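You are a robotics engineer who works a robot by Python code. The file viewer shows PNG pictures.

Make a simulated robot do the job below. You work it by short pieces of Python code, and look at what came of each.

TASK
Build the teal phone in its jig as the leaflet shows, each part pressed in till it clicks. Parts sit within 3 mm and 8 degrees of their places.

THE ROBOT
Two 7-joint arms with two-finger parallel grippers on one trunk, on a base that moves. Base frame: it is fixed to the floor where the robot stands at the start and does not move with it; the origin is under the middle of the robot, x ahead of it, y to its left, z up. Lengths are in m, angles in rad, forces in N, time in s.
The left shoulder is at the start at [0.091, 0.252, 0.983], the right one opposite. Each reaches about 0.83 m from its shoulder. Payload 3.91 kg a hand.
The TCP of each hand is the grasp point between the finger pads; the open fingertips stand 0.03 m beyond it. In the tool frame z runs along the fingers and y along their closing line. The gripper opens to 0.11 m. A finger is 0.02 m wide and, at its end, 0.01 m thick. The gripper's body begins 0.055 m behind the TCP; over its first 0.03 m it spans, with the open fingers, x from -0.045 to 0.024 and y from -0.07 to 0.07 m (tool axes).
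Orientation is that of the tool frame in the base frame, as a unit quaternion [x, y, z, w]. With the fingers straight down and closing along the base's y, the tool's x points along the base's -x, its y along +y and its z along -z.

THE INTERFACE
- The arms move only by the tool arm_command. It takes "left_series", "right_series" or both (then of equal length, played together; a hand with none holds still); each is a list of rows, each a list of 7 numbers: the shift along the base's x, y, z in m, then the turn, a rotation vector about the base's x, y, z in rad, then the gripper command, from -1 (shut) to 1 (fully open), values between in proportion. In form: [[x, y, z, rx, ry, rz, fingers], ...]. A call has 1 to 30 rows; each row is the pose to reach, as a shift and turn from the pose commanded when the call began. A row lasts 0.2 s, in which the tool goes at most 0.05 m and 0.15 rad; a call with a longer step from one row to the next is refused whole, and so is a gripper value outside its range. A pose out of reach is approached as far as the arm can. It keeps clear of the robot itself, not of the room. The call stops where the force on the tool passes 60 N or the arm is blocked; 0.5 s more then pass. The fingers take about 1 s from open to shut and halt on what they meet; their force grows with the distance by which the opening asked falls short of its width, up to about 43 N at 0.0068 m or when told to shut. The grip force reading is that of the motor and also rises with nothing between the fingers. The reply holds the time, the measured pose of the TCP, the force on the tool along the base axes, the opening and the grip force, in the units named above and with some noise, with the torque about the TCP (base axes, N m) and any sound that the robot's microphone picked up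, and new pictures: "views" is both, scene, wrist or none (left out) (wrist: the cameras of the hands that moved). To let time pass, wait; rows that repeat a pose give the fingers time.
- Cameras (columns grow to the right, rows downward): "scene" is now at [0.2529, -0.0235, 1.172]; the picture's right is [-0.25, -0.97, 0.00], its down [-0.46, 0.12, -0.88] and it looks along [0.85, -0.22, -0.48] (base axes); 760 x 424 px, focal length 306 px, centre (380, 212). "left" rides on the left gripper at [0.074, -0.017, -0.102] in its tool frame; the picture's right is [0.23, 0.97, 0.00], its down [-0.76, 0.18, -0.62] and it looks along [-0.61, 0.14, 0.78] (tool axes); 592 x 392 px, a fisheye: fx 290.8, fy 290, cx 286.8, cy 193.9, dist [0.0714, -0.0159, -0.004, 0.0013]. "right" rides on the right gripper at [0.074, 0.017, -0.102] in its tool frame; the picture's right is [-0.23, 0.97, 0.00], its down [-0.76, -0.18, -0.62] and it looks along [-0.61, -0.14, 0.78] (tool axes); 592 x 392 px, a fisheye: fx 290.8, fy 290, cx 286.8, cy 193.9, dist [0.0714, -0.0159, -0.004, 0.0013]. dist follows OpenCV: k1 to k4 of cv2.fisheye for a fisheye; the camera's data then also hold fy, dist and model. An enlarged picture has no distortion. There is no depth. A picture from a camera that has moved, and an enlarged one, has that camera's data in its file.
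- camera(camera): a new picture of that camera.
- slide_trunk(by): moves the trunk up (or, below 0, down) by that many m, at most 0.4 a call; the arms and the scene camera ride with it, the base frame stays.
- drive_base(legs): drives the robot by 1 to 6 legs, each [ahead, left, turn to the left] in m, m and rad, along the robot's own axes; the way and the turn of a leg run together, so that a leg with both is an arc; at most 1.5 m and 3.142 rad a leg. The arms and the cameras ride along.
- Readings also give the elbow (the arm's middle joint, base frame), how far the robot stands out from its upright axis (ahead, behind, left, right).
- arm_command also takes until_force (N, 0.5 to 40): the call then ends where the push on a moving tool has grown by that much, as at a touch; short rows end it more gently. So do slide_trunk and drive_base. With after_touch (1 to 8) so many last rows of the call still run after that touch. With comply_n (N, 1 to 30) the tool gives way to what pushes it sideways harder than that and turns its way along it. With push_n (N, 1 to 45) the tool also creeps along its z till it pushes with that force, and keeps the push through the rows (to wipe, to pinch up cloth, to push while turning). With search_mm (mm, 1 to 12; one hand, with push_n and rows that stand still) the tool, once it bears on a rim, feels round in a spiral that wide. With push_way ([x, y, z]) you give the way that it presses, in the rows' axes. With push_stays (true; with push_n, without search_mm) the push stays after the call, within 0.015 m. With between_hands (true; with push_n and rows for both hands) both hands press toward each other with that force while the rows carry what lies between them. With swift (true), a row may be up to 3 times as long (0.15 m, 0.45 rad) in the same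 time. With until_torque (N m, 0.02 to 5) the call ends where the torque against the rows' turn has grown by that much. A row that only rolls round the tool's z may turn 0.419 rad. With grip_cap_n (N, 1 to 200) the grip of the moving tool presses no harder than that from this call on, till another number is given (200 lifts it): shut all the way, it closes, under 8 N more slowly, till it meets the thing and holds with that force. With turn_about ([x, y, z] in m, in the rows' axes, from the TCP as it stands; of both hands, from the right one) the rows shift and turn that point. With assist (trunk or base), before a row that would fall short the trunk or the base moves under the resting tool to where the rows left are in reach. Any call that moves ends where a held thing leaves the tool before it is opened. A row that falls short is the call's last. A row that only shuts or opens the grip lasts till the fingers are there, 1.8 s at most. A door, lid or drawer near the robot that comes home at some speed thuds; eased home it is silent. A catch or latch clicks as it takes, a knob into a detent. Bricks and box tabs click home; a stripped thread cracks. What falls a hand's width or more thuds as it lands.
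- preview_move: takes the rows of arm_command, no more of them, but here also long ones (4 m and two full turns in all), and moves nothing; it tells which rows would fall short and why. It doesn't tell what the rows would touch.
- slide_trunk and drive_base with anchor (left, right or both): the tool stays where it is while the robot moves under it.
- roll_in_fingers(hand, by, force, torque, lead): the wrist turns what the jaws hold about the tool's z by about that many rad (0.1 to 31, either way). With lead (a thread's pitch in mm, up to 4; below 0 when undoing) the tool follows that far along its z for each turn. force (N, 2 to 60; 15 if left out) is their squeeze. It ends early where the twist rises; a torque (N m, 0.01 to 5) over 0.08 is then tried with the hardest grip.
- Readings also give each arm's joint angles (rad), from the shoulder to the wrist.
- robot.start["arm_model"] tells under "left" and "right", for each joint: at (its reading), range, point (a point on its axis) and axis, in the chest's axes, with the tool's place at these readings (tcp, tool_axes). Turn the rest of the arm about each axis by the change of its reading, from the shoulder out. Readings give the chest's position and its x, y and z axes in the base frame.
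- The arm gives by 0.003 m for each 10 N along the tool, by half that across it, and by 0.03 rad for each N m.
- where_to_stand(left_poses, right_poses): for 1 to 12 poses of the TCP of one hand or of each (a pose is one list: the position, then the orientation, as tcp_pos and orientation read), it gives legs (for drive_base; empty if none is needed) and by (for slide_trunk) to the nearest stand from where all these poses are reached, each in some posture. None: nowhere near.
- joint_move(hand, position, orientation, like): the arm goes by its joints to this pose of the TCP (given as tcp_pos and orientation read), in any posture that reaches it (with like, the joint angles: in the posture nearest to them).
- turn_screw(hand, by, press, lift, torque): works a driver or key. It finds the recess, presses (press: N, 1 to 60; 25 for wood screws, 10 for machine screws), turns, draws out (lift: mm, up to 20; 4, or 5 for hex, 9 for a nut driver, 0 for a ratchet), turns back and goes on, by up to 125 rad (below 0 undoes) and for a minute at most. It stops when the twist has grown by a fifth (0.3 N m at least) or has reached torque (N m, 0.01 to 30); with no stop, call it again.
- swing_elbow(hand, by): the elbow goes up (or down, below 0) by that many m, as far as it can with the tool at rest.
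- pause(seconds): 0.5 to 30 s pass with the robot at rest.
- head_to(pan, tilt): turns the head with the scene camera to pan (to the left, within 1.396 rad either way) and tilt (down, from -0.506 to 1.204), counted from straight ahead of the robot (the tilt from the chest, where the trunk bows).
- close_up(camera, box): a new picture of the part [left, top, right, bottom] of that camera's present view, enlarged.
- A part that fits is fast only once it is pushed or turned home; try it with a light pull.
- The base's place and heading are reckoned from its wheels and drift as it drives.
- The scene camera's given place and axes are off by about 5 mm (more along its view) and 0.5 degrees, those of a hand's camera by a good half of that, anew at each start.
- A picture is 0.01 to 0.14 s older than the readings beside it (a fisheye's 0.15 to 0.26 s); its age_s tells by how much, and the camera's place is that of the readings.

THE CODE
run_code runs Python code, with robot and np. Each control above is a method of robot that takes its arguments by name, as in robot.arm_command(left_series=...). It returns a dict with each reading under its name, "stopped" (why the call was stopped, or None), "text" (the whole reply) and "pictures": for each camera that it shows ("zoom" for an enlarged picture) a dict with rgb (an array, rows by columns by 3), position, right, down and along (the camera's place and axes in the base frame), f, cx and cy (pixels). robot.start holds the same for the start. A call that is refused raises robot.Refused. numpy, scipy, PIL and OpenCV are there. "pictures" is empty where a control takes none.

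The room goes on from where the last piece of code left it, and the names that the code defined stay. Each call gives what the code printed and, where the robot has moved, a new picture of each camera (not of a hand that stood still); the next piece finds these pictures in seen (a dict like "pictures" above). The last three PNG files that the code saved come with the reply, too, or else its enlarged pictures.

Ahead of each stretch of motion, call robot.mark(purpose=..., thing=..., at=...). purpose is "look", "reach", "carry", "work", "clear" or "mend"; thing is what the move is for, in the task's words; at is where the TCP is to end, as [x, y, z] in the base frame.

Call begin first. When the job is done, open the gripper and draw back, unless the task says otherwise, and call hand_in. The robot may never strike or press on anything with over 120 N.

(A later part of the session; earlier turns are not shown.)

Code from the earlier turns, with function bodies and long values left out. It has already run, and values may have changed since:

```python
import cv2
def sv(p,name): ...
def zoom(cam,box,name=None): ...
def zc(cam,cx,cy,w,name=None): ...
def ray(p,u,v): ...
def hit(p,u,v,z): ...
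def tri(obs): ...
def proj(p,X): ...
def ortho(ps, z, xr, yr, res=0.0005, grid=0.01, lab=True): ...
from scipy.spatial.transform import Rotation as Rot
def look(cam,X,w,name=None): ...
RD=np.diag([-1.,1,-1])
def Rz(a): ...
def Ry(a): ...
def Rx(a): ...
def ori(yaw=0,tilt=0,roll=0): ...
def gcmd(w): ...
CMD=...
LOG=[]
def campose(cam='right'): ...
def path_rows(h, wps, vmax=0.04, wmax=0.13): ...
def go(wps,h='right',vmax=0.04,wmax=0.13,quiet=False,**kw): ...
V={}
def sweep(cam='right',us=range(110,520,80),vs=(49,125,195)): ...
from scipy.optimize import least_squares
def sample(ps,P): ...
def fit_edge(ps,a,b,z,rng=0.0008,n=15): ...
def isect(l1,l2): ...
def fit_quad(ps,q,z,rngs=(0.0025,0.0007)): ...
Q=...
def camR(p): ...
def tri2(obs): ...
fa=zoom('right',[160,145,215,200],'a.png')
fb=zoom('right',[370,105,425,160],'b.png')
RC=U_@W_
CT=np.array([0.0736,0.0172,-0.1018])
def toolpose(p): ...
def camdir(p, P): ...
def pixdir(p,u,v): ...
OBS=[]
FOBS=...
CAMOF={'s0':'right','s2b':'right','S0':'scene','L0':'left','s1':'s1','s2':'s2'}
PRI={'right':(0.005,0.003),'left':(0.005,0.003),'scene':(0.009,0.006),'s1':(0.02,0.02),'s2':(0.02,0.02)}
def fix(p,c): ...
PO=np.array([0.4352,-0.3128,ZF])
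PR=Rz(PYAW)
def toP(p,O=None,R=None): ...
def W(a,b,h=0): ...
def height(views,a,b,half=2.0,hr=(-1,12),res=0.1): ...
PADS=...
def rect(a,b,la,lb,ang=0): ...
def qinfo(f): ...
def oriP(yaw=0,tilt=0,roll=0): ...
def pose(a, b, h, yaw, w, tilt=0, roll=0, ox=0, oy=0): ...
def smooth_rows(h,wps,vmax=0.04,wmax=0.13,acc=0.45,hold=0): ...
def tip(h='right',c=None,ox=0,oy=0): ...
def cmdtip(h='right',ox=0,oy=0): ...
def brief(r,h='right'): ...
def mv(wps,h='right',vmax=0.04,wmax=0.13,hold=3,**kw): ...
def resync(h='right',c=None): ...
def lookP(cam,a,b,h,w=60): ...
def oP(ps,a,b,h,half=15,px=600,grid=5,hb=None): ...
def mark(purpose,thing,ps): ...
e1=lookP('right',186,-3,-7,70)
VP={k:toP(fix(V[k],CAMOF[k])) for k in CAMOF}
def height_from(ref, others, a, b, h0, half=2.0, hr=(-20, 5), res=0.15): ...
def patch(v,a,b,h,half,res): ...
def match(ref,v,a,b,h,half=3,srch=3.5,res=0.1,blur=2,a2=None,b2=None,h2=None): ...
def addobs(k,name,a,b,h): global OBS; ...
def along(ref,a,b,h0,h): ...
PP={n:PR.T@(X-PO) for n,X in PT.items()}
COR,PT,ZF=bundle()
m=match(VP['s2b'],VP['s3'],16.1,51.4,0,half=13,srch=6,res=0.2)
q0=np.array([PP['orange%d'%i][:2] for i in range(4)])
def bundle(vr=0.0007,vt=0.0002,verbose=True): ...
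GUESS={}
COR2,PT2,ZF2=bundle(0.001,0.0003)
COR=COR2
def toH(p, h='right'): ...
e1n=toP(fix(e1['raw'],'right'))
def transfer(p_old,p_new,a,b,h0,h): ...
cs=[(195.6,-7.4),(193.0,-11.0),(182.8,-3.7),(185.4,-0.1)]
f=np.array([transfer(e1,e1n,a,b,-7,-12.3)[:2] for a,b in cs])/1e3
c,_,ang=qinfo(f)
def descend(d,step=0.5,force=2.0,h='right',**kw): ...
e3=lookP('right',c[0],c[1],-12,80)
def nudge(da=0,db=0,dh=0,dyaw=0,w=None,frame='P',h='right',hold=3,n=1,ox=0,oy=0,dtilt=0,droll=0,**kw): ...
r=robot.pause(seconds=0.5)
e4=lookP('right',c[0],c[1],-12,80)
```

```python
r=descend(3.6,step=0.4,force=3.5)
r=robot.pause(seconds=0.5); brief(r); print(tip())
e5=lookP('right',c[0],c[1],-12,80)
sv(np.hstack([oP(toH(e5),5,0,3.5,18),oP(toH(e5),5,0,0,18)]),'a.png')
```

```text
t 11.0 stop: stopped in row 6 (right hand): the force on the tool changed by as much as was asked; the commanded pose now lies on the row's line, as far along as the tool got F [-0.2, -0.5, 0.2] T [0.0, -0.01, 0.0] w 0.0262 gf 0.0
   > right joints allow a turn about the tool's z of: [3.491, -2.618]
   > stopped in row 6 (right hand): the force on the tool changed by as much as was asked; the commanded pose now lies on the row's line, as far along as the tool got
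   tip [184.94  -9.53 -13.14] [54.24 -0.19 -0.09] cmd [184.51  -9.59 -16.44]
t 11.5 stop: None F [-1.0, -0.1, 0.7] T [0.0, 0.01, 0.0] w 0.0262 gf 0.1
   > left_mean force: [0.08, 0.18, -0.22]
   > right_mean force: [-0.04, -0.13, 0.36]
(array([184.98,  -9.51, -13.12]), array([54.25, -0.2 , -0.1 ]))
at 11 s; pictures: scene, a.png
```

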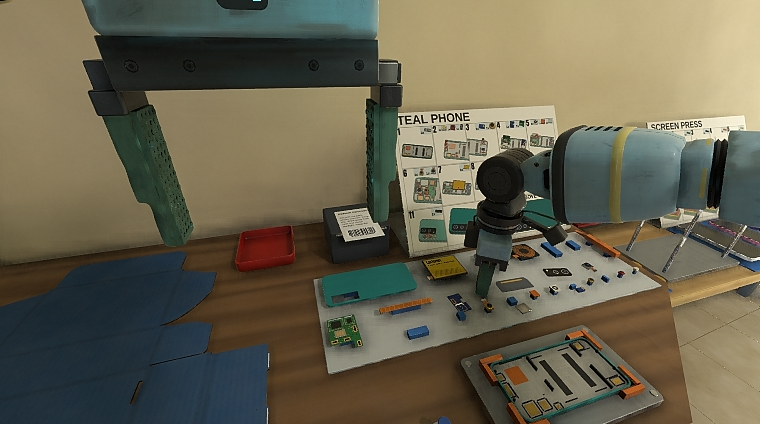

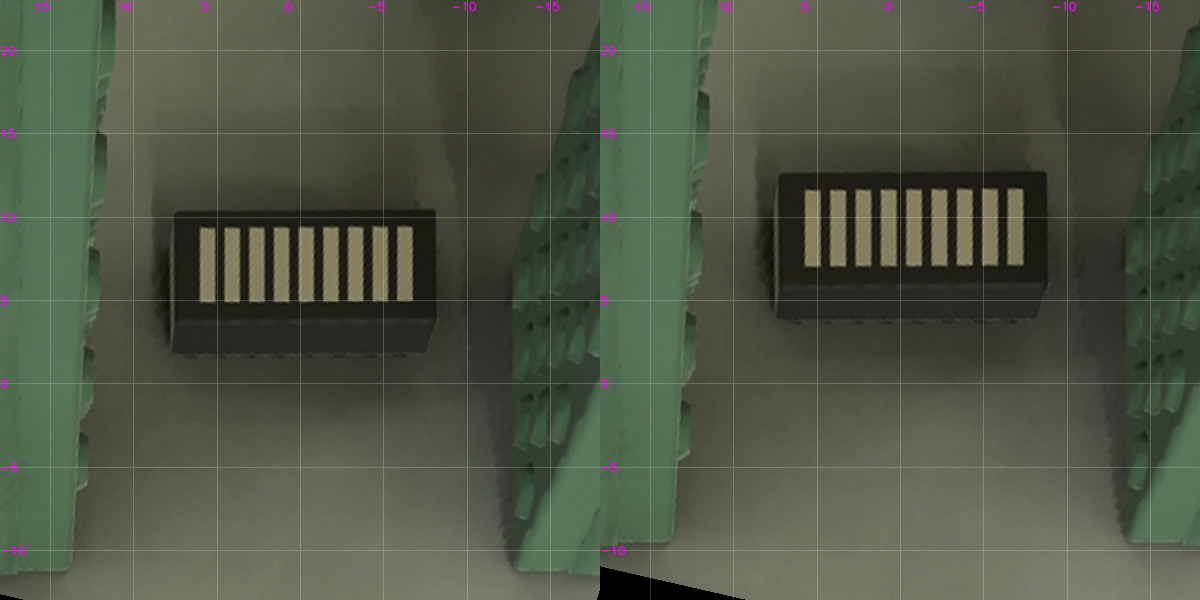

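```python
e6=zoom('right',[235,115,335,215])
def oH(p,a,b,h,half=6,px=400,grid=1,hb=None): return oP(toH(p),a,b,h,half,px,grid,hb)
sv(np.vstack([np.hstack([oH(fb,-8,58,0,6,500),oH(fa,-8,-58,0,6,500)]),np.hstack([oH(e6,-8,16,0,6,500),oH(e6,-8,-16,0,6,500)])]),'a.png')
sv(np.hstack([oH(e5,8,0,2,7,500,1,10),oH(fa,8,-55,0,6,500)]),'b.png')
s=lookP('scene',186,-8,-13,50); sv(s,'c.png')
```

```text
at 11 s; pictures: a.png, b.png, c.png
```

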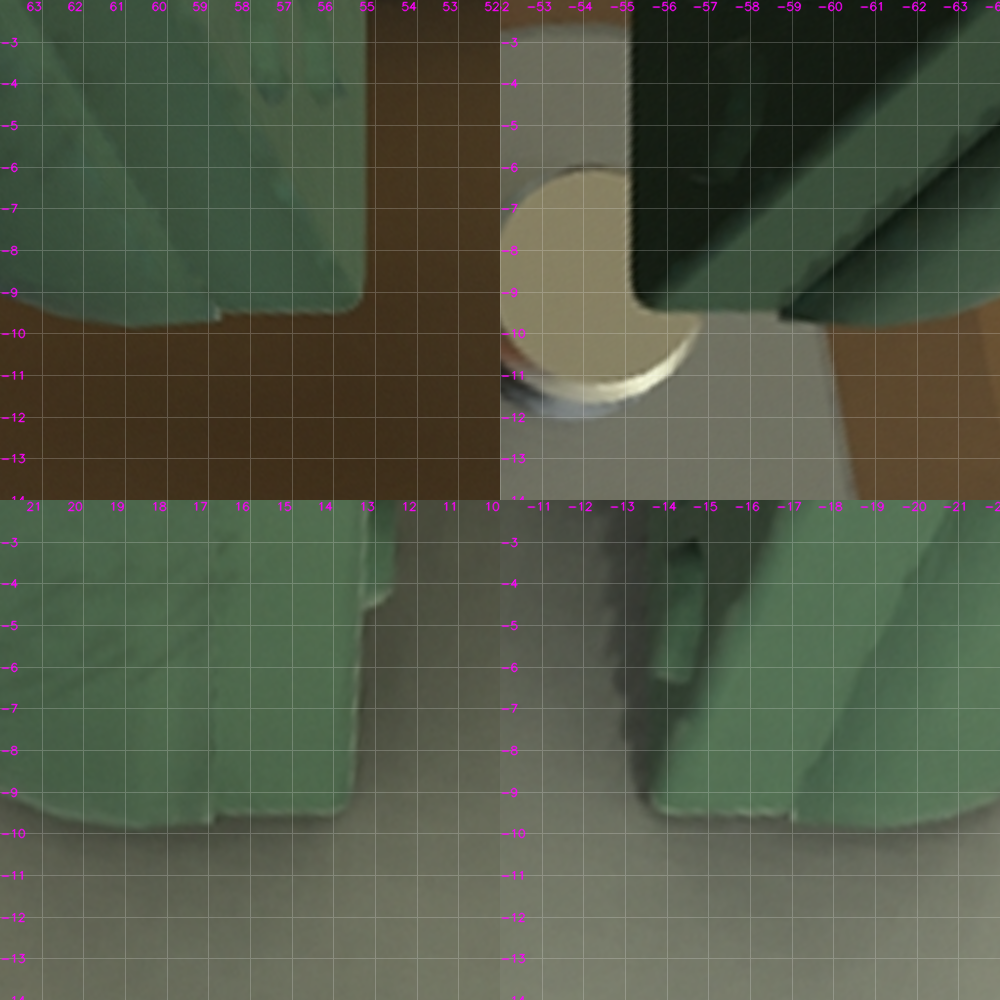

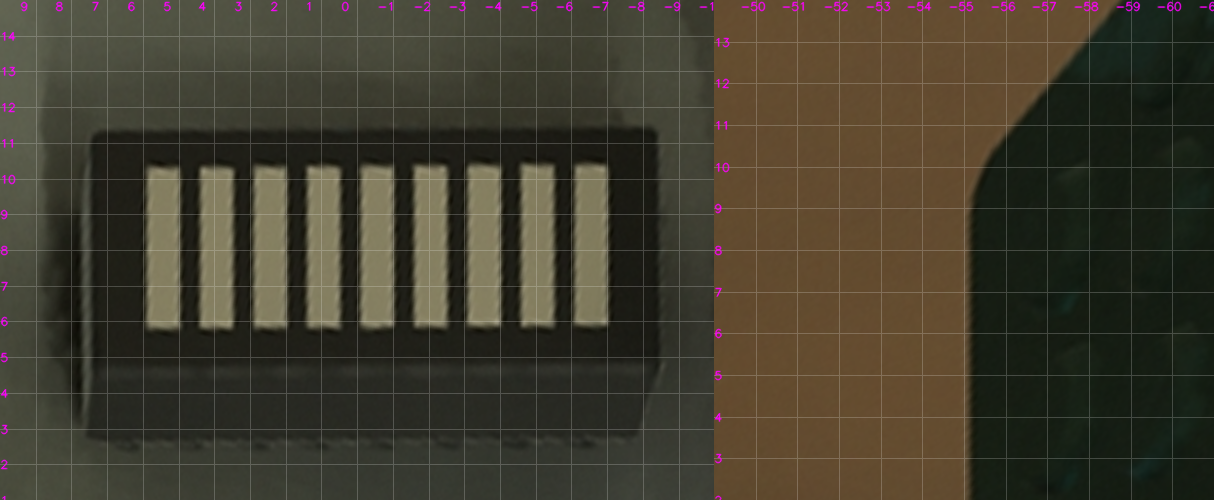

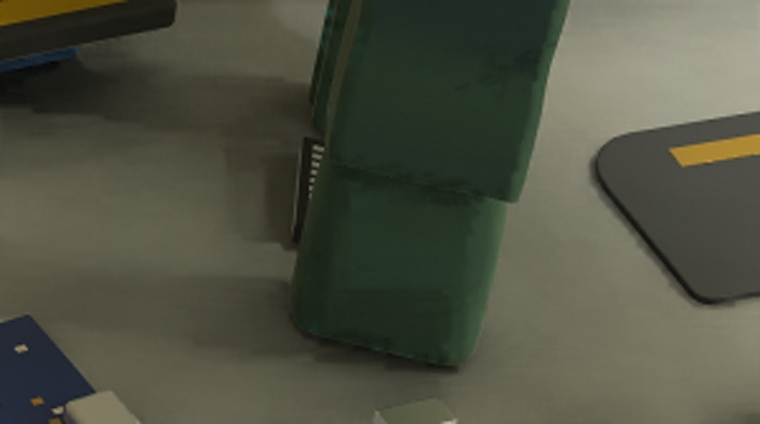

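```python
COR['right']=COR['right'].copy(); COR['right'][3:]+=RC.T@np.array([0.45,0.13,-0.9])/1e3
MAT=-13.1
r=nudge(-1.3,-0.7,1.3,frame='H',w=20,hold=3)
e=lookP('right',c[0],c[1],-10,80)
sv(oH(e,5,0,1.7,12,600,2),'a.png')
```

```text
t 12.3 stop: None F [-0.8, -0.2, 0.0] T [0.0, 0.0, 0.0] w 0.0202 gf 0.0
   > left_mean force: [-0.28, 0.35, -0.17]
   > right_mean force: [-0.07, -0.12, 0.04]
   > right joints allow a turn about the tool's z of: [3.491, -2.443]
   tip [184.93 -10.74 -10.55] [54.24 -0.28  0.  ] cmd [184.32 -11.05 -11.84]
at 12 s; pictures: scene, right, a.png
```

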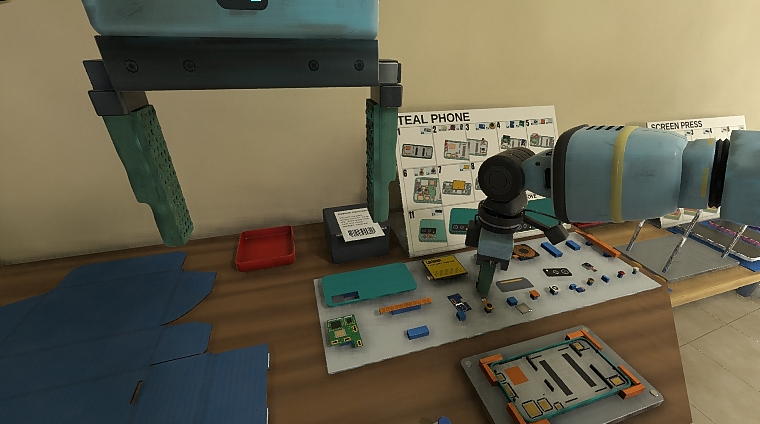

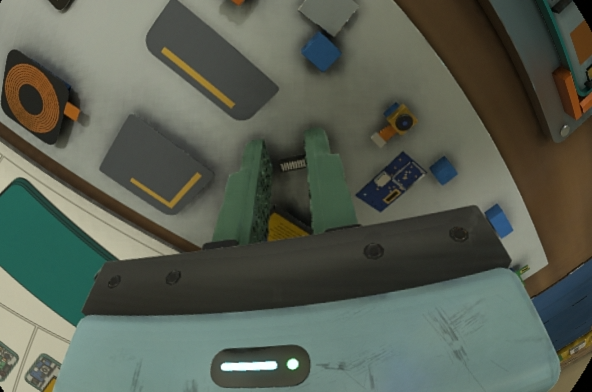

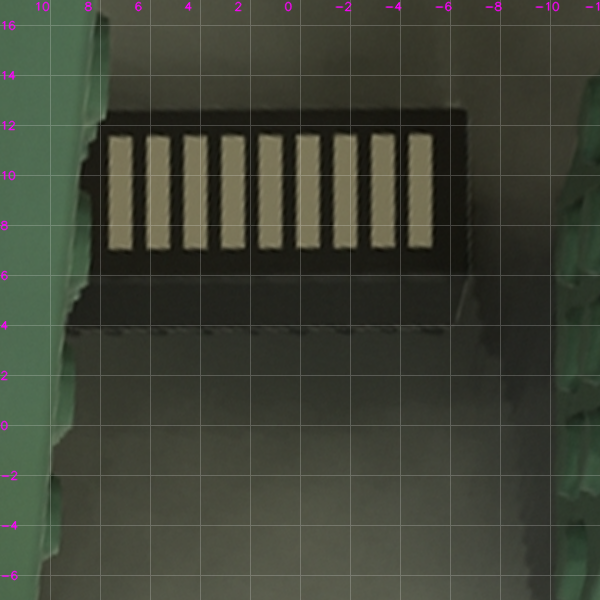

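```python
def stripes(p,a,b,h):
    q=toH(p); bs=np.arange(b-7,b+7,0.02); As=np.arange(a-1.5,a+1.5,0.1)
    B,A=np.meshgrid(bs,As); I=sample(q,np.stack([A,B,np.full_like(A,h)],-1)/1e3).mean((0,2))
    I=np.clip((I-np.percentile(I,25))/(np.percentile(I,80)-np.percentile(I,25)),0,1)
    cs=[]
    for k in range(-4,5):
        c0=b+1.5*k
        for _ in range(4):
            m=abs(bs-c0)<0.72; c0=(bs[m]*I[m]).sum()/I[m].sum()
        cs.append(c0)
    pit,c0=np.polyfit(np.arange(-4,5),cs,1); o=q['position']*1e3
    return round(o[2]-(o[2]-h)*1.5/pit,2),round(c0,2),round(pit,4)
for nm,p,a,b,h in [('e3',e3,8.8,1.5,0.9),('e4',e4,8.4,-0.2,2.8),('e5',e5,7.6,-0.5,3),('e',e,9.3,1.2,1.7)]:
    print(nm,stripes(p,a,b,h),tip('right',p['raw'])[0])
for r_,c_,cm,h_ in LOG[-5:]: print(r_['clock'],r_['right_tcp_pos'],toolpose(c_)[0],r_['right_joint angles'],r_['chest position'],r_['chest axes'][0],r_['robot x, y, heading'])
```

```text
e3 (np.float64(1.45), np.float64(1.53), np.float64(1.5062)) [185.98 -10.23 -11.67]
e4 (np.float64(2.4), np.float64(-0.13), np.float64(1.4955)) [183.81  -9.75 -12.82]
e5 (np.float64(2.66), np.float64(-0.4), np.float64(1.4961)) [184.98  -9.51 -13.12]
e (np.float64(1.62), np.float64(1.2), np.float64(1.4991)) [184.93 -10.74 -10.55]
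7.2 [0.6216, -0.3143, 0.8154] [ 0.6213 -0.3143  0.8146] [-0.508, 2.464, 0.922, 1.374, 1.979, -1.285, -0.464] [0.0756, 0.0006, 0.9954] [0.8024, 0.0, -0.5968] [0.0019, 0.0024, -0.003]
7.8 [0.6196, -0.3132, 0.813] [ 0.6192 -0.314   0.8135] [-0.508, 2.463, 0.92, 1.382, 1.977, -1.279, -0.457] [0.0756, 0.0006, 0.9954] [0.8024, 0.0, -0.5968] [0.0019, 0.0024, -0.003]
8.8 [0.6195, -0.3133, 0.813] [ 0.6191 -0.3141  0.8135] [-0.508, 2.463, 0.92, 1.382, 1.977, -1.279, -0.457] [0.0756, 0.0006, 0.9954] [0.8024, 0.0, -0.5968] [0.0019, 0.0024, -0.003]
11.0 [0.6197, -0.3128, 0.8139] [ 0.6203 -0.3137  0.8132] [-0.508, 2.464, 0.92, 1.381, 1.979, -1.279, -0.457] [0.0756, 0.0006, 0.9953] [0.8024, 0.0, -0.5968] [0.0019, 0.0024, -0.003]
12.3 [0.6199, -0.3146, 0.8163] [ 0.6204 -0.315   0.8158] [-0.506, 2.461, 0.92, 1.377, 1.979, -1.283, -0.463] [0.0756, 0.0006, 0.9954] [0.8024, 0.0, -0.5968] [0.0019, 0.0024, -0.003]
at 12 s; pictures: none, as the robot has not moved
```

```python
AM=robot.start['arm_model']
def fk(r,h='right'):
    m=AM[h]; q=np.array(r[h+'_joint angles'])-m['at']; R=np.eye(3); t=np.zeros(3)
    for qi,p,a in zip(q,m['point'],m['axis']):
        a=np.array(a)/np.linalg.norm(a); Ri=Rot.from_rotvec(a*qi).as_matrix(); t=t+R@(np.array(p)-Ri@p); R=R@Ri
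    C=np.array(r['chest axes']).T; Rt=C@R@np.array(m['tool_axes']).T
    U,_,Wt=np.linalg.svd(Rt); Rt=U@Wt
    return np.array(r['chest position'])+C@(R@m['tcp']+t),Rt
def fktip(r,h='right'):
    p,R=fk(r,h); return np.round(PR.T@(p+R@[0,0,0.03]-PO)*1e3,2),np.round(Rot.from_matrix(PR.T@R@RD.T).as_euler('ZYX',degrees=True),2)
for r_,c_,cm,h_ in LOG: print(r_['clock'],*fktip(r_),'|',*tip('right',c_),'|',np.round(PR.T@(cm['p']+cm['R']@[0,0,0.03]-PO)*1e3,2))
def grip(w=None,cap=None,h='right',hold=2):
    g=-1.0 if w is None else gcmd(w/1e3); kw={} if cap is None else dict(grip_cap_n=cap)
    r=robot.arm_command(**{h+'_series':[[0,0,0,0,0,0,g]]*(1+hold)},**kw); CMD[h]['g']=g; brief(r,h); return r
r=grip(None,6)
e=lookP('right',c[0],c[1],-10,80)
sv(oH(e,5,0,1.6,12,600,2),'a.png'); print(stripes(e,9.3,0,1.6))
```

```text
1.7 [-14.38 -31.43 121.07] [-2.64  0.18 -0.01] | [-14.43 -32.18 119.97] [-2.64  0.18 -0.03] | [-16.69 -31.45 118.69]
2.8 [ 49.68 -15.92  49.43] [-10.72  -0.05  -0.38] | [ 48.91 -16.26  48.89] [-10.72   0.02  -0.37] | [ 49.18 -14.52  48.69]
5.9 [179.88  -8.63   8.53] [51.96  0.27  0.19] | [180.78 -11.19   7.8 ] [51.86  0.34  0.18] | [180.27 -10.33   8.  ]
7.2 [186.15  -9.49 -10.24] [54.3  -0.29 -0.14] | [185.98 -10.23 -11.67] [54.23 -0.14 -0.2 ] | [185.73 -10.46 -11.54]
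7.8 [185.2   -8.19 -11.84] [54.24 -0.35 -0.18] | [183.84  -9.64 -12.8 ] [54.31 -0.3  -0.05] | [184.51  -9.59 -13.04]
8.8 [185.2   -8.19 -11.84] [54.24 -0.35 -0.18] | [183.76  -9.75 -12.84] [54.3  -0.28 -0.02] | [184.51  -9.59 -12.84]
11.0 [185.32  -7.68 -11.79] [54.21 -0.4  -0.12] | [184.94  -9.53 -13.14] [54.24 -0.19 -0.09] | [184.51  -9.59 -13.14]
12.3 [185.68 -10.33 -10.21] [54.2  -0.37 -0.17] | [184.93 -10.74 -10.55] [54.24 -0.28  0.  ] | [184.32 -11.05 -11.84]
t 13.5 stop: None F [0.0, 0.1, 0.3] T [0.02, 0.04, 0.03] w 0.0157 gf 5.1
   > left_mean force: [0.08, 0.0, -0.01]
   > right_mean force: [0.05, 0.11, -0.03]
   > right joints allow a turn about the tool's z of: [3.491, -2.443]
(np.float64(2.89), np.float64(0.08), np.float64(1.5146))
at 14 s; pictures: scene, right, a.png
```

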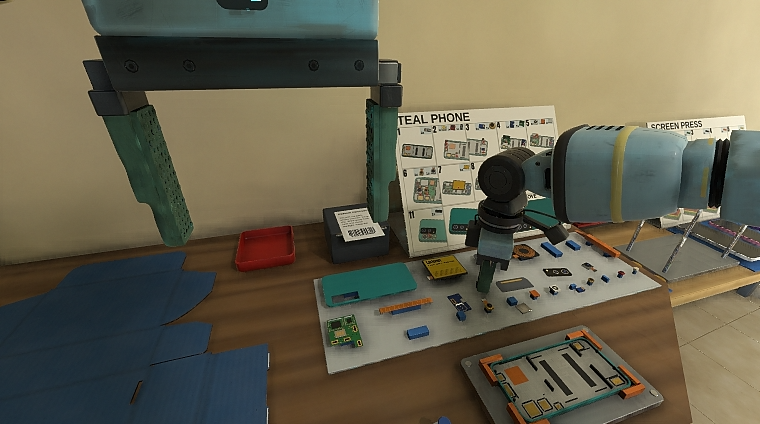

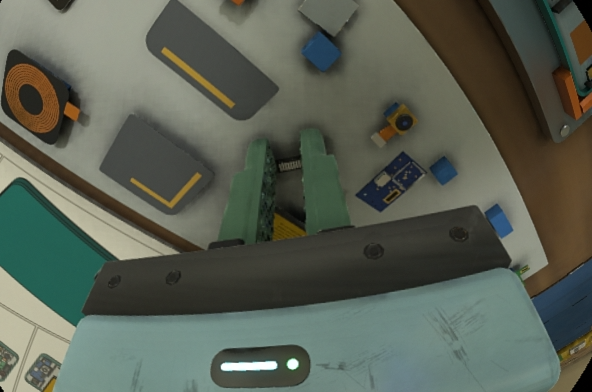

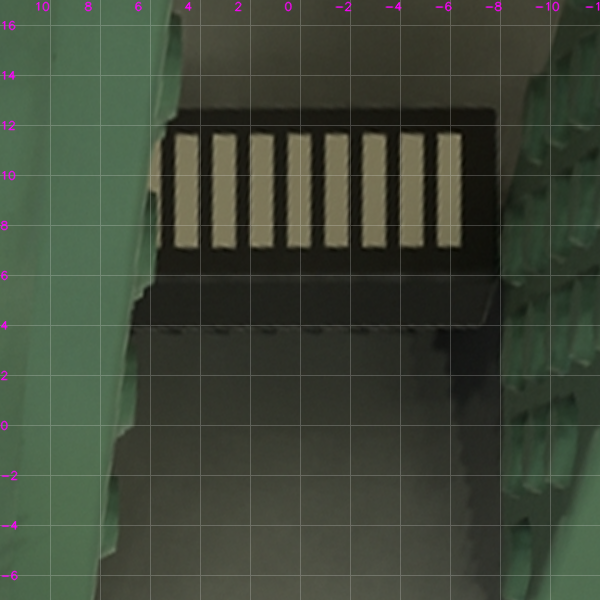

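```python
PADC={'fcam':(19.06,72.8),'ear':(2.15,73.3),'mcam':(-24.73,61.24),'wcam':(-24.7,43.35),'flash':(-30.97,28.93),'motor':(28.34,-62.0),'jack':(-26.6,-67.03)}
LM={}
for n in ('orange','b1','b2'):
    for i in range(4): LM[n+str(i)]=(VP['s1'],*(PP[n+str(i)][:2]*1e3),0,2.0)
for n,(a,b) in PADC.items():
    la,lb=PADS[n][2:]
    for i,q in enumerate(rect(a,b,la-1,lb-1)*1e3): LM[n+str(i)]=(VP['s1'],q[0],q[1],0,1.2)
def withpose(p,o,R):
    q=dict(p); q['position']=o; q['right'],q['down'],q['along']=R.T; return q
def handpose(o,R,h='right'):
    # camera pose (phone frame) -> fingertip frame
    x=COR[h]; Rn=R@Rot.from_rotvec(x[:3]).as_matrix().T; on=o-Rn@x[3:]
    Rt=Rn@RC.T; return (on-Rt@CT+Rt@[0,0,0.03])*1e3,Rt@RD.T
LAST={}
def locate(lms=None,raw=None,us=(110,190,270,350,430,510),vs=(49,125,195),thr=0.9,verbose=True,srch0=4.0,init=None):
    lms=LM if lms is None else lms
    if raw is None:
        c0=toP(fix(campose(),'right')); uv=proj(c0,np.array([l[1:4] for l in lms.values()])/1e3)
        raw=[zoom('right',[u-49,v-49,u+49,v+49]) for u in us for v in vs if ((abs(uv[:,0]-u)<45)&(abs(uv[:,1]-v)<45)).any()]
    c0=toP(fix(raw[0],'right')); o0=c0['position']; R0=camR(c0); o,R=(o0,R0) if init is None else init
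    for srch,res in ((srch0,0.15),(1.0,0.08),(0.5,0.08)):
        cur=[withpose(p,o,R) for p in raw]; N=[];X=[];D=[];S=[]
        for n,(ref,a,b,h,half) in lms.items():
            m=match(ref,cur,a,b,h,half=half*(1.6 if srch>2 else 1),srch=srch,res=res,blur=1.5)
            if m and m[2]>(thr-0.1 if srch>2 else thr):
                N.append(n);X.append(np.array([a,b,h])/1e3);D.append(camdir(cur[0],np.array([a+m[0],b+m[1],h])/1e3));S.append(m[:2])
        X=np.array(X);D=np.array(D);S=np.array(S)
        if len(N)<2: print('too few',N); return None
        if srch>2:
            cnt=[(np.linalg.norm(S-s,axis=1)<1.0).sum() for s in S]; k=np.linalg.norm(S-S[np.argmax(cnt)],axis=1)<1.5; X=X[k];D=D[k]
        def f(x):
            e=(X-o0-x[3:])@(R0@Rot.from_rotvec(x[:3]).as_matrix()); d=np.linalg.norm(e,axis=1)[:,None]
            return np.concatenate([((e/d-D)*d/0.00005).ravel(),x[:3]/0.003,x[3:]/0.003])
        s=least_squares(f,np.concatenate([Rot.from_matrix(R0.T@R).as_rotvec(),o-o0]),x_scale=0.001,loss='soft_l1')
        o=o0+s.x[3:]; R=R0@Rot.from_rotvec(s.x[:3]).as_matrix()
    er=np.linalg.norm(s.fun[:-6].reshape(-1,3),axis=1)*0.05
    t,Rh=handpose(o,R); cur=[dict(withpose(p,o,R),raw=p) for p in raw]
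    LAST.update(o=o,R=R,t=t,Rh=Rh,cur=cur,raw=raw,used=dict(zip(N,er.round(2))))
    if verbose: print('located',len(N),'med err',np.median(er).round(3),'max',er.max().round(2),'tip',t.round(2),Rot.from_matrix(Rh).as_euler('ZYX',degrees=True).round(2),'tip-cmd',(t-cmdtip()).round(2))
    return cur
def inP(a,b,h): return LAST['t']+LAST['Rh']@np.array([a,b,h],float)
def lookL(a,b,h,w=70):
    p=lookP('right',a,b,h,w)['raw']; return dict(withpose(p,LAST['o'],LAST['R']),raw=p)
eHeld=e
tgt=pose(2.15,73.3,9.5,90,0,ox=-9.4)
mark('carry','earpiece speaker',tgt)
t0=cmdtip()
r=mv([pose(t0[0]-3,t0[1],15,56,0),pose(25,68,24,88,0,ox=-9.4),tgt])
cur=locate()
print('part',inP(9.4,0,-1.3), fktip(r))
e=lookL(2,73,5,90)
sv(np.hstack([oH(e,5,0,1.6,12,600,2),oP(cur,0,55,0,35,600,10)]),'a.png')
```

```text
t 16.0 stop: None F [0.5, -0.4, 0.1] T [0.0, 0.01, 0.02] w 0.0157 gf 5.3
   > left_mean force: [0.02, 0.06, 0.02]
   > right_mean force: [-0.11, -0.38, -0.31]
   > right joints allow a turn about the tool's z of: [3.665, -2.443]
   tip [ 2.31 62.34 10.86] [89.96 -0.17  0.16] cmd [ 2.15 63.9   9.5 ]
located 15 med err 0.035 max 0.08 tip [ 1.25 61.68 10.59] [89.92 -0.13 -0.05] tip-cmd [-0.9  -2.22  1.09]
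part [ 1.2683 71.0796  9.3113] (array([ 1.88, 62.95, 11.36]), array([89.9 , -0.09,  0.22]))
at 16 s; pictures: scene, right, a.png
```

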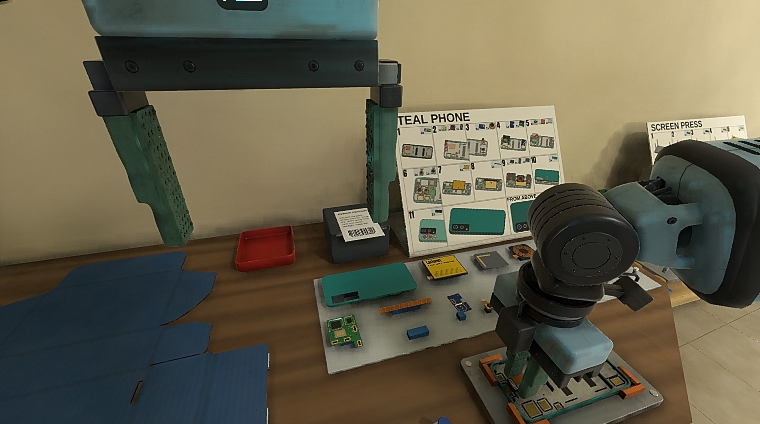

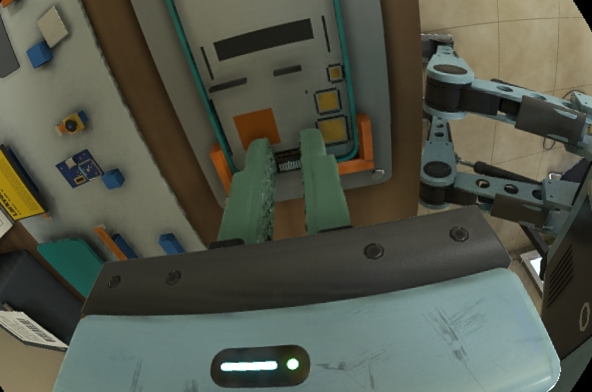

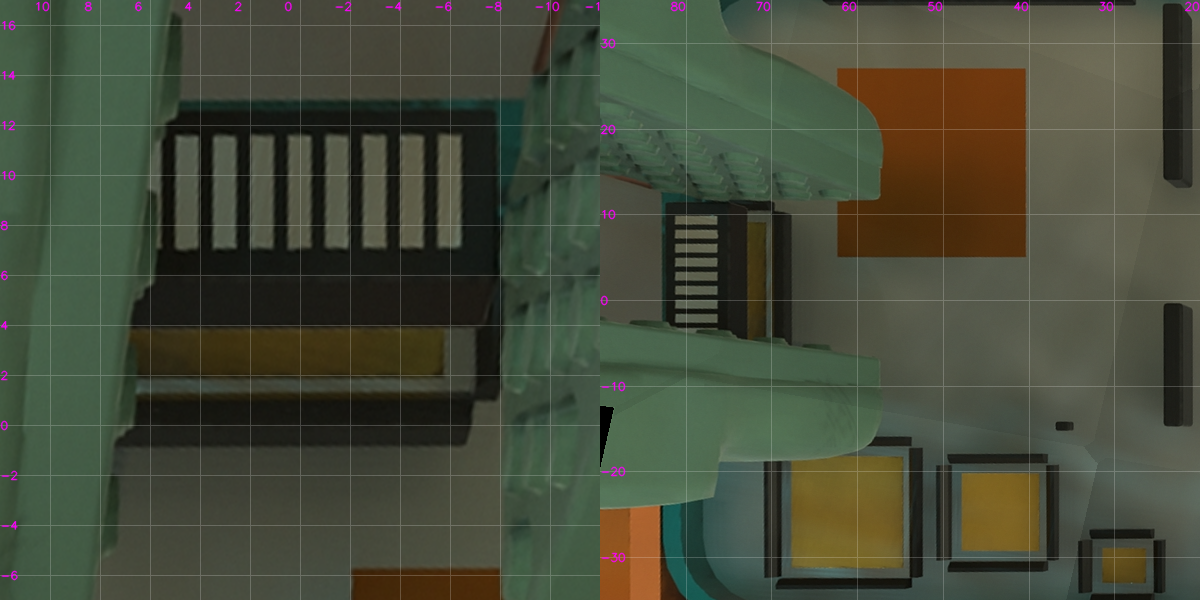

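```python
def aim(target,held,hb,yaw=None,n=2,hold=3,**kw):
    p=inP(*held); d=np.array([target[0],target[1],hb])-p
    dy=0 if yaw is None else (yaw-Rot.from_matrix(LAST['Rh']).as_euler('ZYX',degrees=True)[0]+180)%360-180
    print('step',d.round(2),round(dy,2))
    return nudge(*d,dyaw=dy,n=n,hold=hold,ox=-held[0],oy=held[1],**kw)
HELD=(9.35,0,-1.3)
r=aim(PADC['ear'],HELD,2.4)
cur=locate(); print('part',inP(*HELD))
e=lookL(2,73,2,90); s=lookP('scene',2,73,2,50)
sv(np.hstack([oP(e,2,72,0,12,600,2),oP(s,2,72,0,12,600,2)]),'a.png')
```

```text
step [ 0.88  2.27 -6.91] 0
t 17.1 stop: None F [0.6, 0.7, 0.8] T [-0.04, 0.03, 0.01] w 0.0157 gf 5.0
   > left_mean force: [0.05, 0.27, -0.35]
   > right_mean force: [0.1, -0.04, -0.09]
   > right joints allow a turn about the tool's z of: [3.665, -2.443]
   tip [ 1.69 64.79  3.56] [89.91 -0.1   0.21] cmd [ 3.03 66.17  2.59]
located 15 med err 0.03 max 0.11 tip [ 2.05 64.36  3.33] [89.9  -0.12  0.04] tip-cmd [-0.98 -1.81  0.74]
part [ 2.0681 73.7086  2.0527]
at 17 s; pictures: scene, right, a.png
```

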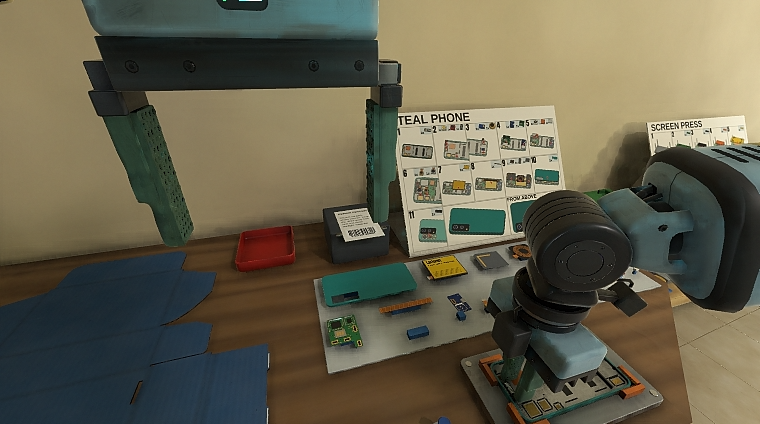

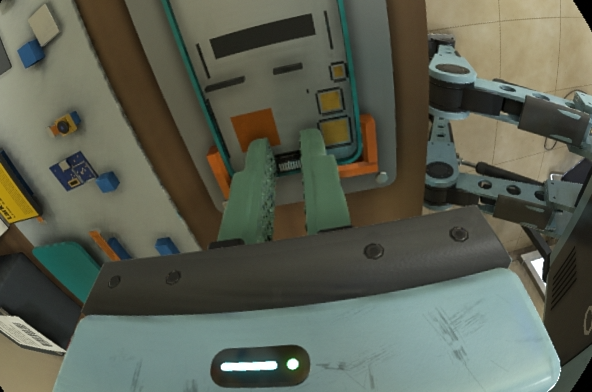

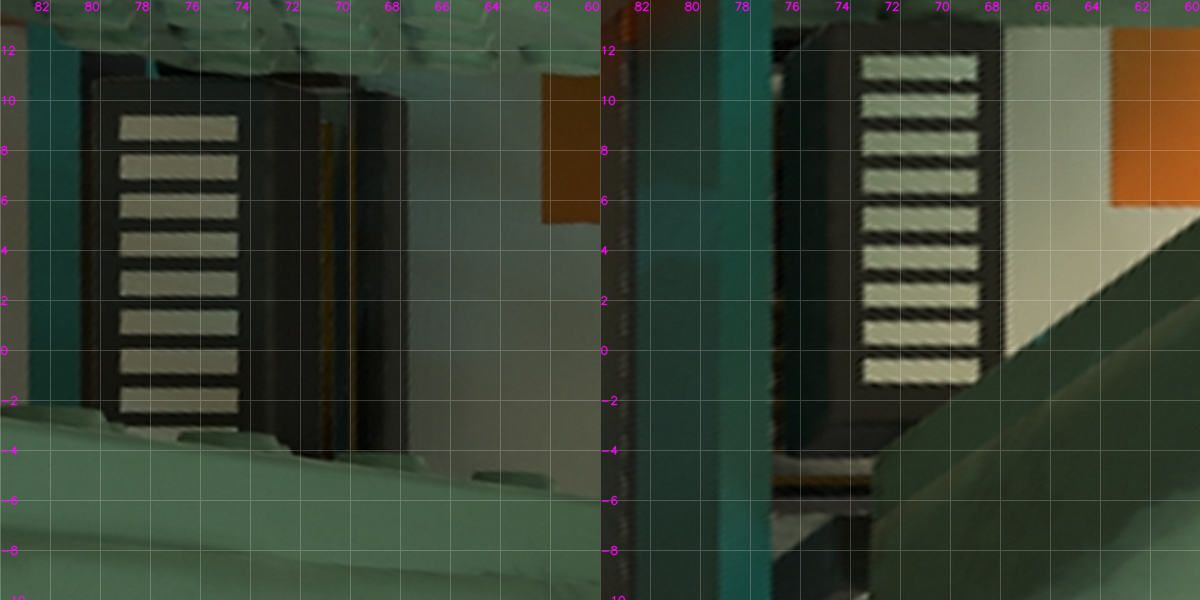

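```python
mark('work','earpiece speaker',pose(2.15,73.3,1.3,90,0,ox=-9.4))
def push(d,da=0,db=0,step=0.5,h='right',hold=1,**kw):
    # plain rows straight down by d mm; the side correction is made in the first row
    n=max(1,int(np.ceil(abs(d)/step))); g=CMD[h]['g']; s=PR@np.array([da,db,0])/1e3
    rows=[[float(s[0]),float(s[1]),-d*(i+1)/n/1e3,0,0,0,g] for i in range(n)]; rows+=[rows[-1]]*hold
    r=robot.arm_command(**{h+'_series':rows},**kw)
    CMD[h]['p']=CMD[h]['p']+s+[0,0,-d/1e3]
    c=campose(h); LOG.append((r,c,dict(CMD[h]),h)); brief(r,h); print('   fk',*fktip(r,h),'cmd',cmdtip(h))
    if r['stopped']: CMD[h]['p'][2]=fk(r,h)[0][2]-0.0012
    return r
def brief(r,h='right'):
    print('t',r['clock'],'F',r.get(h+'_mean force',r[h+'_contact_force']),'T',r[h+'_torque'],'w',r[h+'_grip_width'],'gf',r[h+'_grasp_force'])
    known=('clock','left_','right_','trunk travel','robot x','stands out','chest','head pan','right joints','left joints')
    for l in r['text'].split('\n'):
        if l.strip() and (not l.startswith(known) or 'sound' in l or 'click' in l): print('   >',l)
r=push(3.2,0.1,-0.2,hold=3)
cur=locate(); print('part',inP(*HELD))
e=lookL(2,73,2,90); s=lookP('scene',2,73,2,50)
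sv(np.hstack([oH(e,5,0,1.6,12,500,2),oP(e,2,72,3,12,500,2),oP(s,2,72,3,12,500,2)]),'a.png')
```

```text
t 19.2 F [-0.65, -1.1, 4.69] T [-0.02, -0.01, 0.01] w 0.0157 gf 5.9
   > heard: snap
   fk [ 3.69 66.55  2.69] [89.83 -0.11 -0.01] cmd [ 3.13 65.97 -0.61]
located 15 med err 0.036 max 0.12 tip [ 2.27 64.57  1.58] [89.92 -0.08 -0.07] tip-cmd [-0.86 -1.4   2.19]
part [ 2.2806 73.9202  0.2923]
at 19 s; pictures: scene, a.png
```

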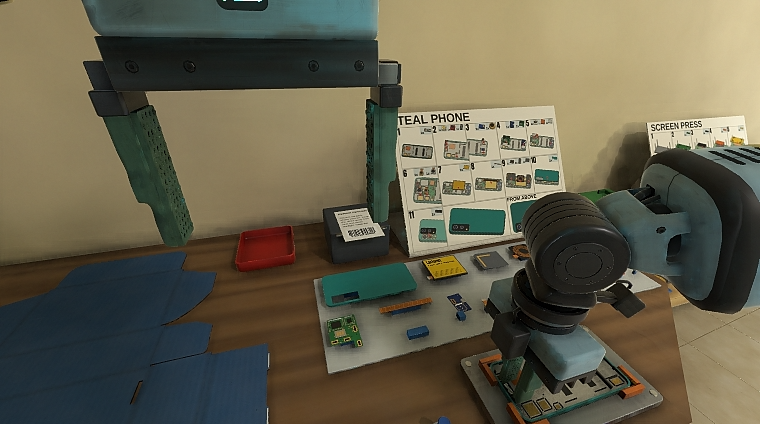

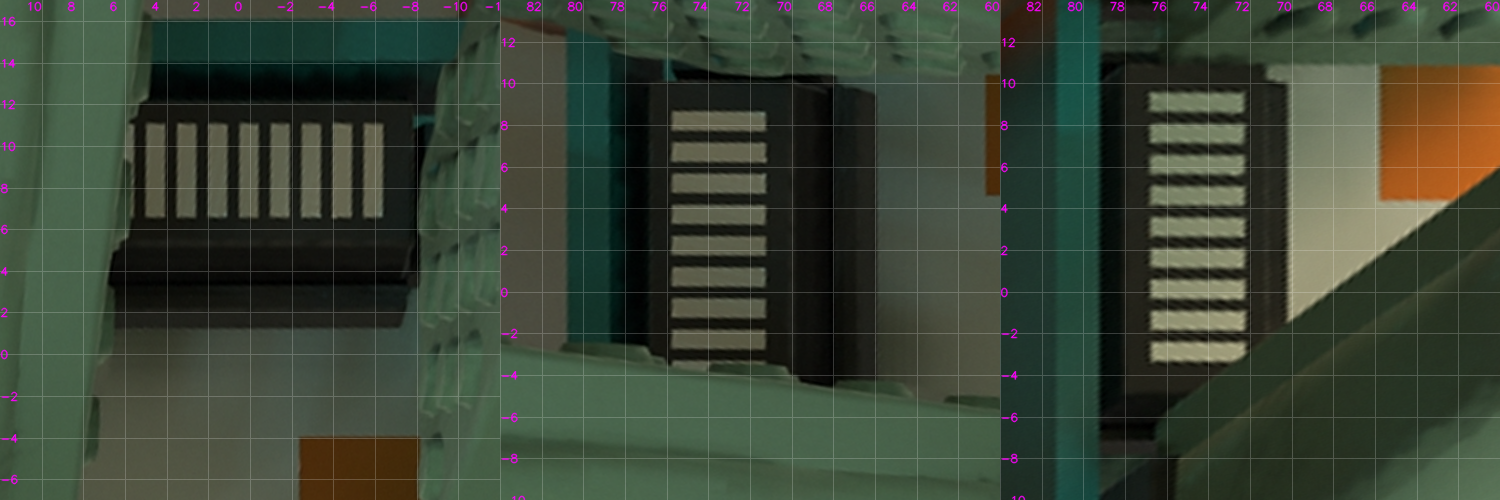

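```python
r=push(-2.0,step=1.0,hold=3)
cur=locate(); print('part',inP(*HELD))
e=lookL(2,73,2,90)
sv(np.hstack([oP(e,2,72,3,12,500,2)]),'a.png')
VS={k:toP(fix(V[k],COR2[k] if k in COR2 else CAMOF[k])) for k in CAMOF}
sv(np.vstack([ortho(VS[k],-0.002,(0.115,0.195),(-0.345,-0.14),res=0.00016,grid=0.01) for k in ('S0','s0')]),'b.png')
```

```text
t 20.3 F [-0.16, -0.01, -0.14] T [0.0, 0.01, -0.02] w 0.0157 gf 5.1
   fk [ 3.49 66.74  2.6 ] [89.91 -0.16  0.1 ] cmd [ 3.13 65.97  1.39]
located 15 med err 0.033 max 0.12 tip [ 2.24 64.57  1.62] [89.9  -0.11  0.03] tip-cmd [-0.89 -1.4   0.23]
part [ 2.252  73.9251  0.3358]
at 20 s; pictures: scene, a.png, b.png
```

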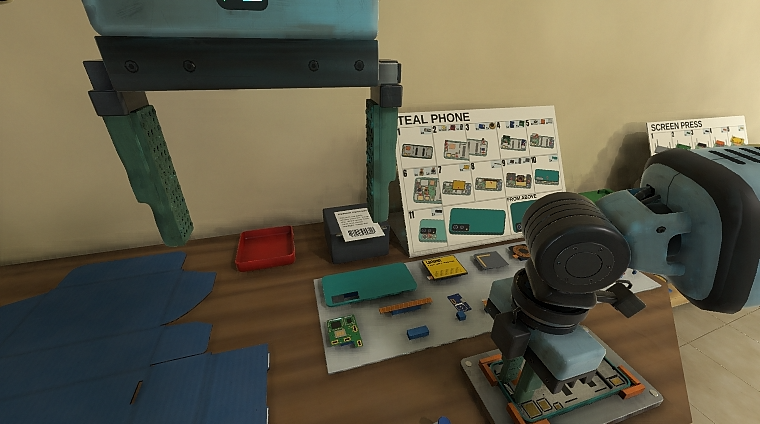

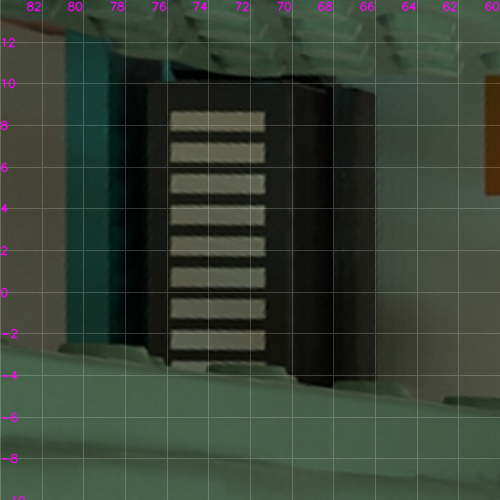

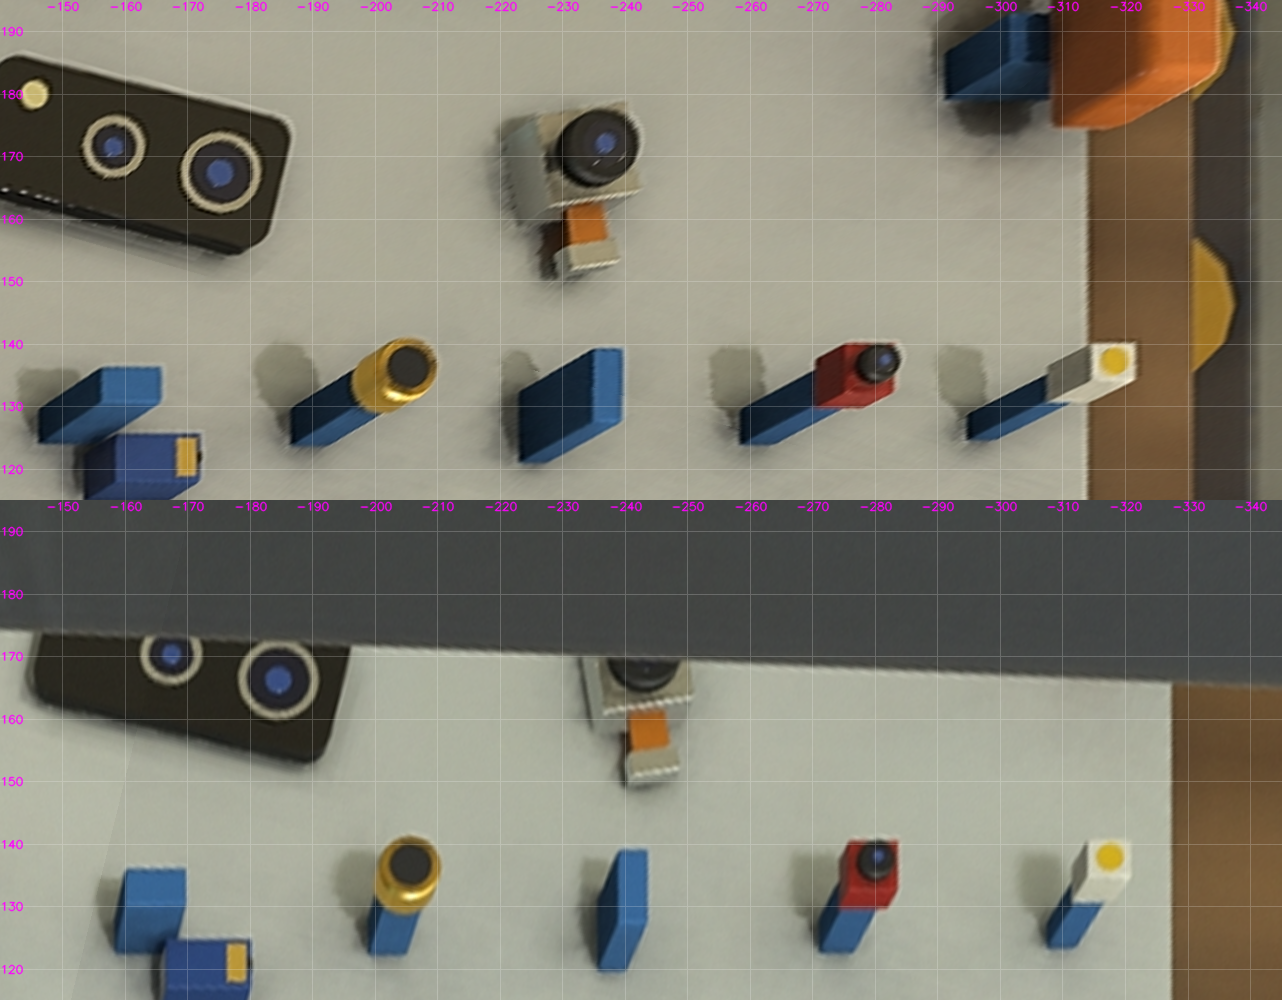

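```python
r=push(-0.8,step=1.0,hold=3)
cur=locate()
e=lookL(2,73,2,90)
sv(np.hstack([oP(e,2,72,3,12,500,2)]),'a.png')
sc=robot.start['pictures']['scene']
for zb in (0.787,0.75,0.7,0.65):
    for (ub,vb),(ut,vt) in (((665,270),(699,214)),((628,250),(641,218))):
        B=hit(sc,ub,vb,zb); o,d=ray(sc,ut,vt); T=o+d*np.linalg.norm((B-o)[:2])/np.linalg.norm(d[:2]); print(zb,B,T)
_=zc('scene',680,250,160,'b.png')
```

```text
t 21.2 F [-0.04, -1.44, -0.49] T [-0.05, 0.0, 0.05] w 0.0157 gf 5.1
   fk [ 2.64 66.73  3.17] [89.96 -0.03  0.3 ] cmd [ 3.13 65.97  2.19]
located 16 med err 0.032 max 0.11 tip [ 2.23 64.74  2.6 ] [89.92 -0.    0.09] tip-cmd [-0.9  -1.23  0.41]
0.787 [ 0.5708 -0.6821  0.787 ] [ 0.5683 -0.6834  0.9134]
0.787 [ 0.6418 -0.6749  0.787 ] [ 0.6444 -0.6734  0.8649]
0.75 [ 0.6014 -0.7454  0.75  ] [ 0.5986 -0.7468  0.8885]
0.75 [ 0.6792 -0.7375  0.75  ] [ 0.682  -0.7358  0.8354]
0.7 [ 0.6427 -0.831   0.7   ] [ 0.6395 -0.8325  0.8549]
0.7 [ 0.7297 -0.8221  0.7   ] [ 0.7328 -0.8202  0.7956]
0.65 [ 0.6839 -0.9165  0.65  ] [ 0.6805 -0.9182  0.8214]
0.65 [ 0.7802 -0.9067  0.65  ] [ 0.7837 -0.9046  0.7557]
at 21 s; pictures: scene, a.png, b.png
```

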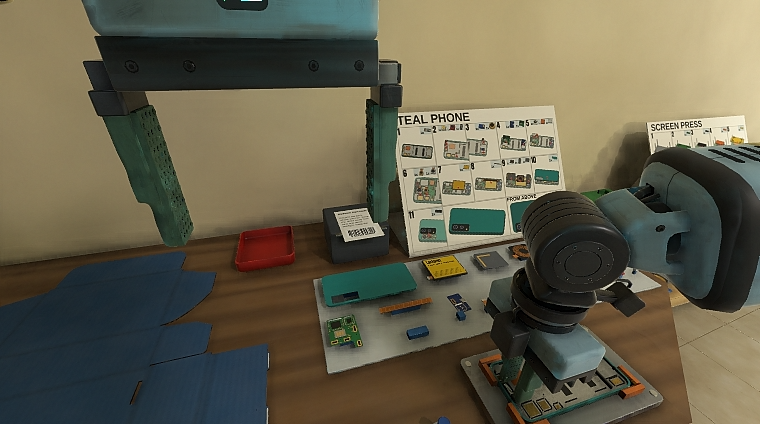

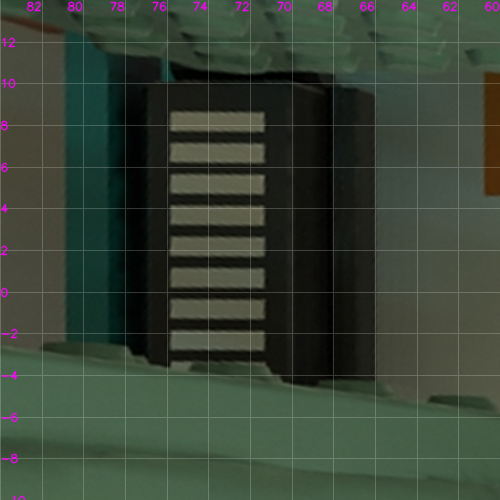

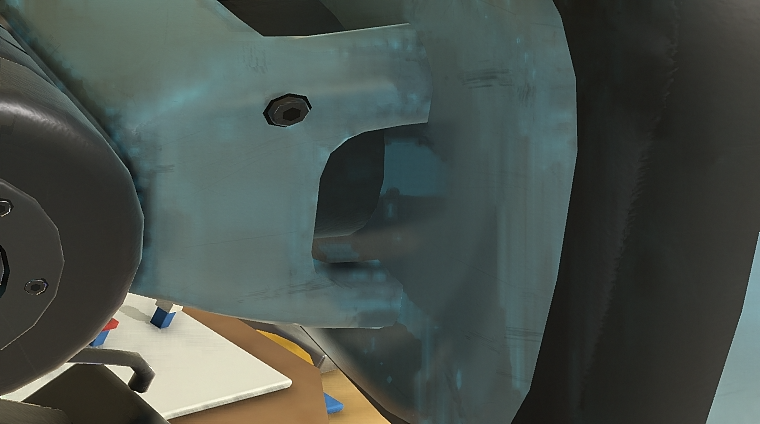

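```python
p1=LOG[0][1]; im=cv2.resize(p1['rgb'][180:340,0:200],None,fx=5,fy=5,interpolation=cv2.INTER_CUBIC)
for zb in (0.787,0.7,0.6,0.5,0.4):
    B=hit(sc,665,270,zb); u,v=proj(p1,B); cv2.circle(im,(int(u*5),int((v-180)*5)),5,(255,0,0),1); cv2.putText(im,str(zb),(int(u*5),int((v-180)*5)-8),0,0.4,(255,0,0)); print(zb,B)
sv(im,'a.png')
```

```text
0.787 [ 0.5708 -0.6821  0.787 ]
0.7 [ 0.6427 -0.831   0.7   ]
0.6 [ 0.7252 -1.002   0.6   ]
0.5 [ 0.8078 -1.1731  0.5   ]
0.4 [ 0.8904 -1.3442  0.4   ]
at 21 s; pictures: a.png
```

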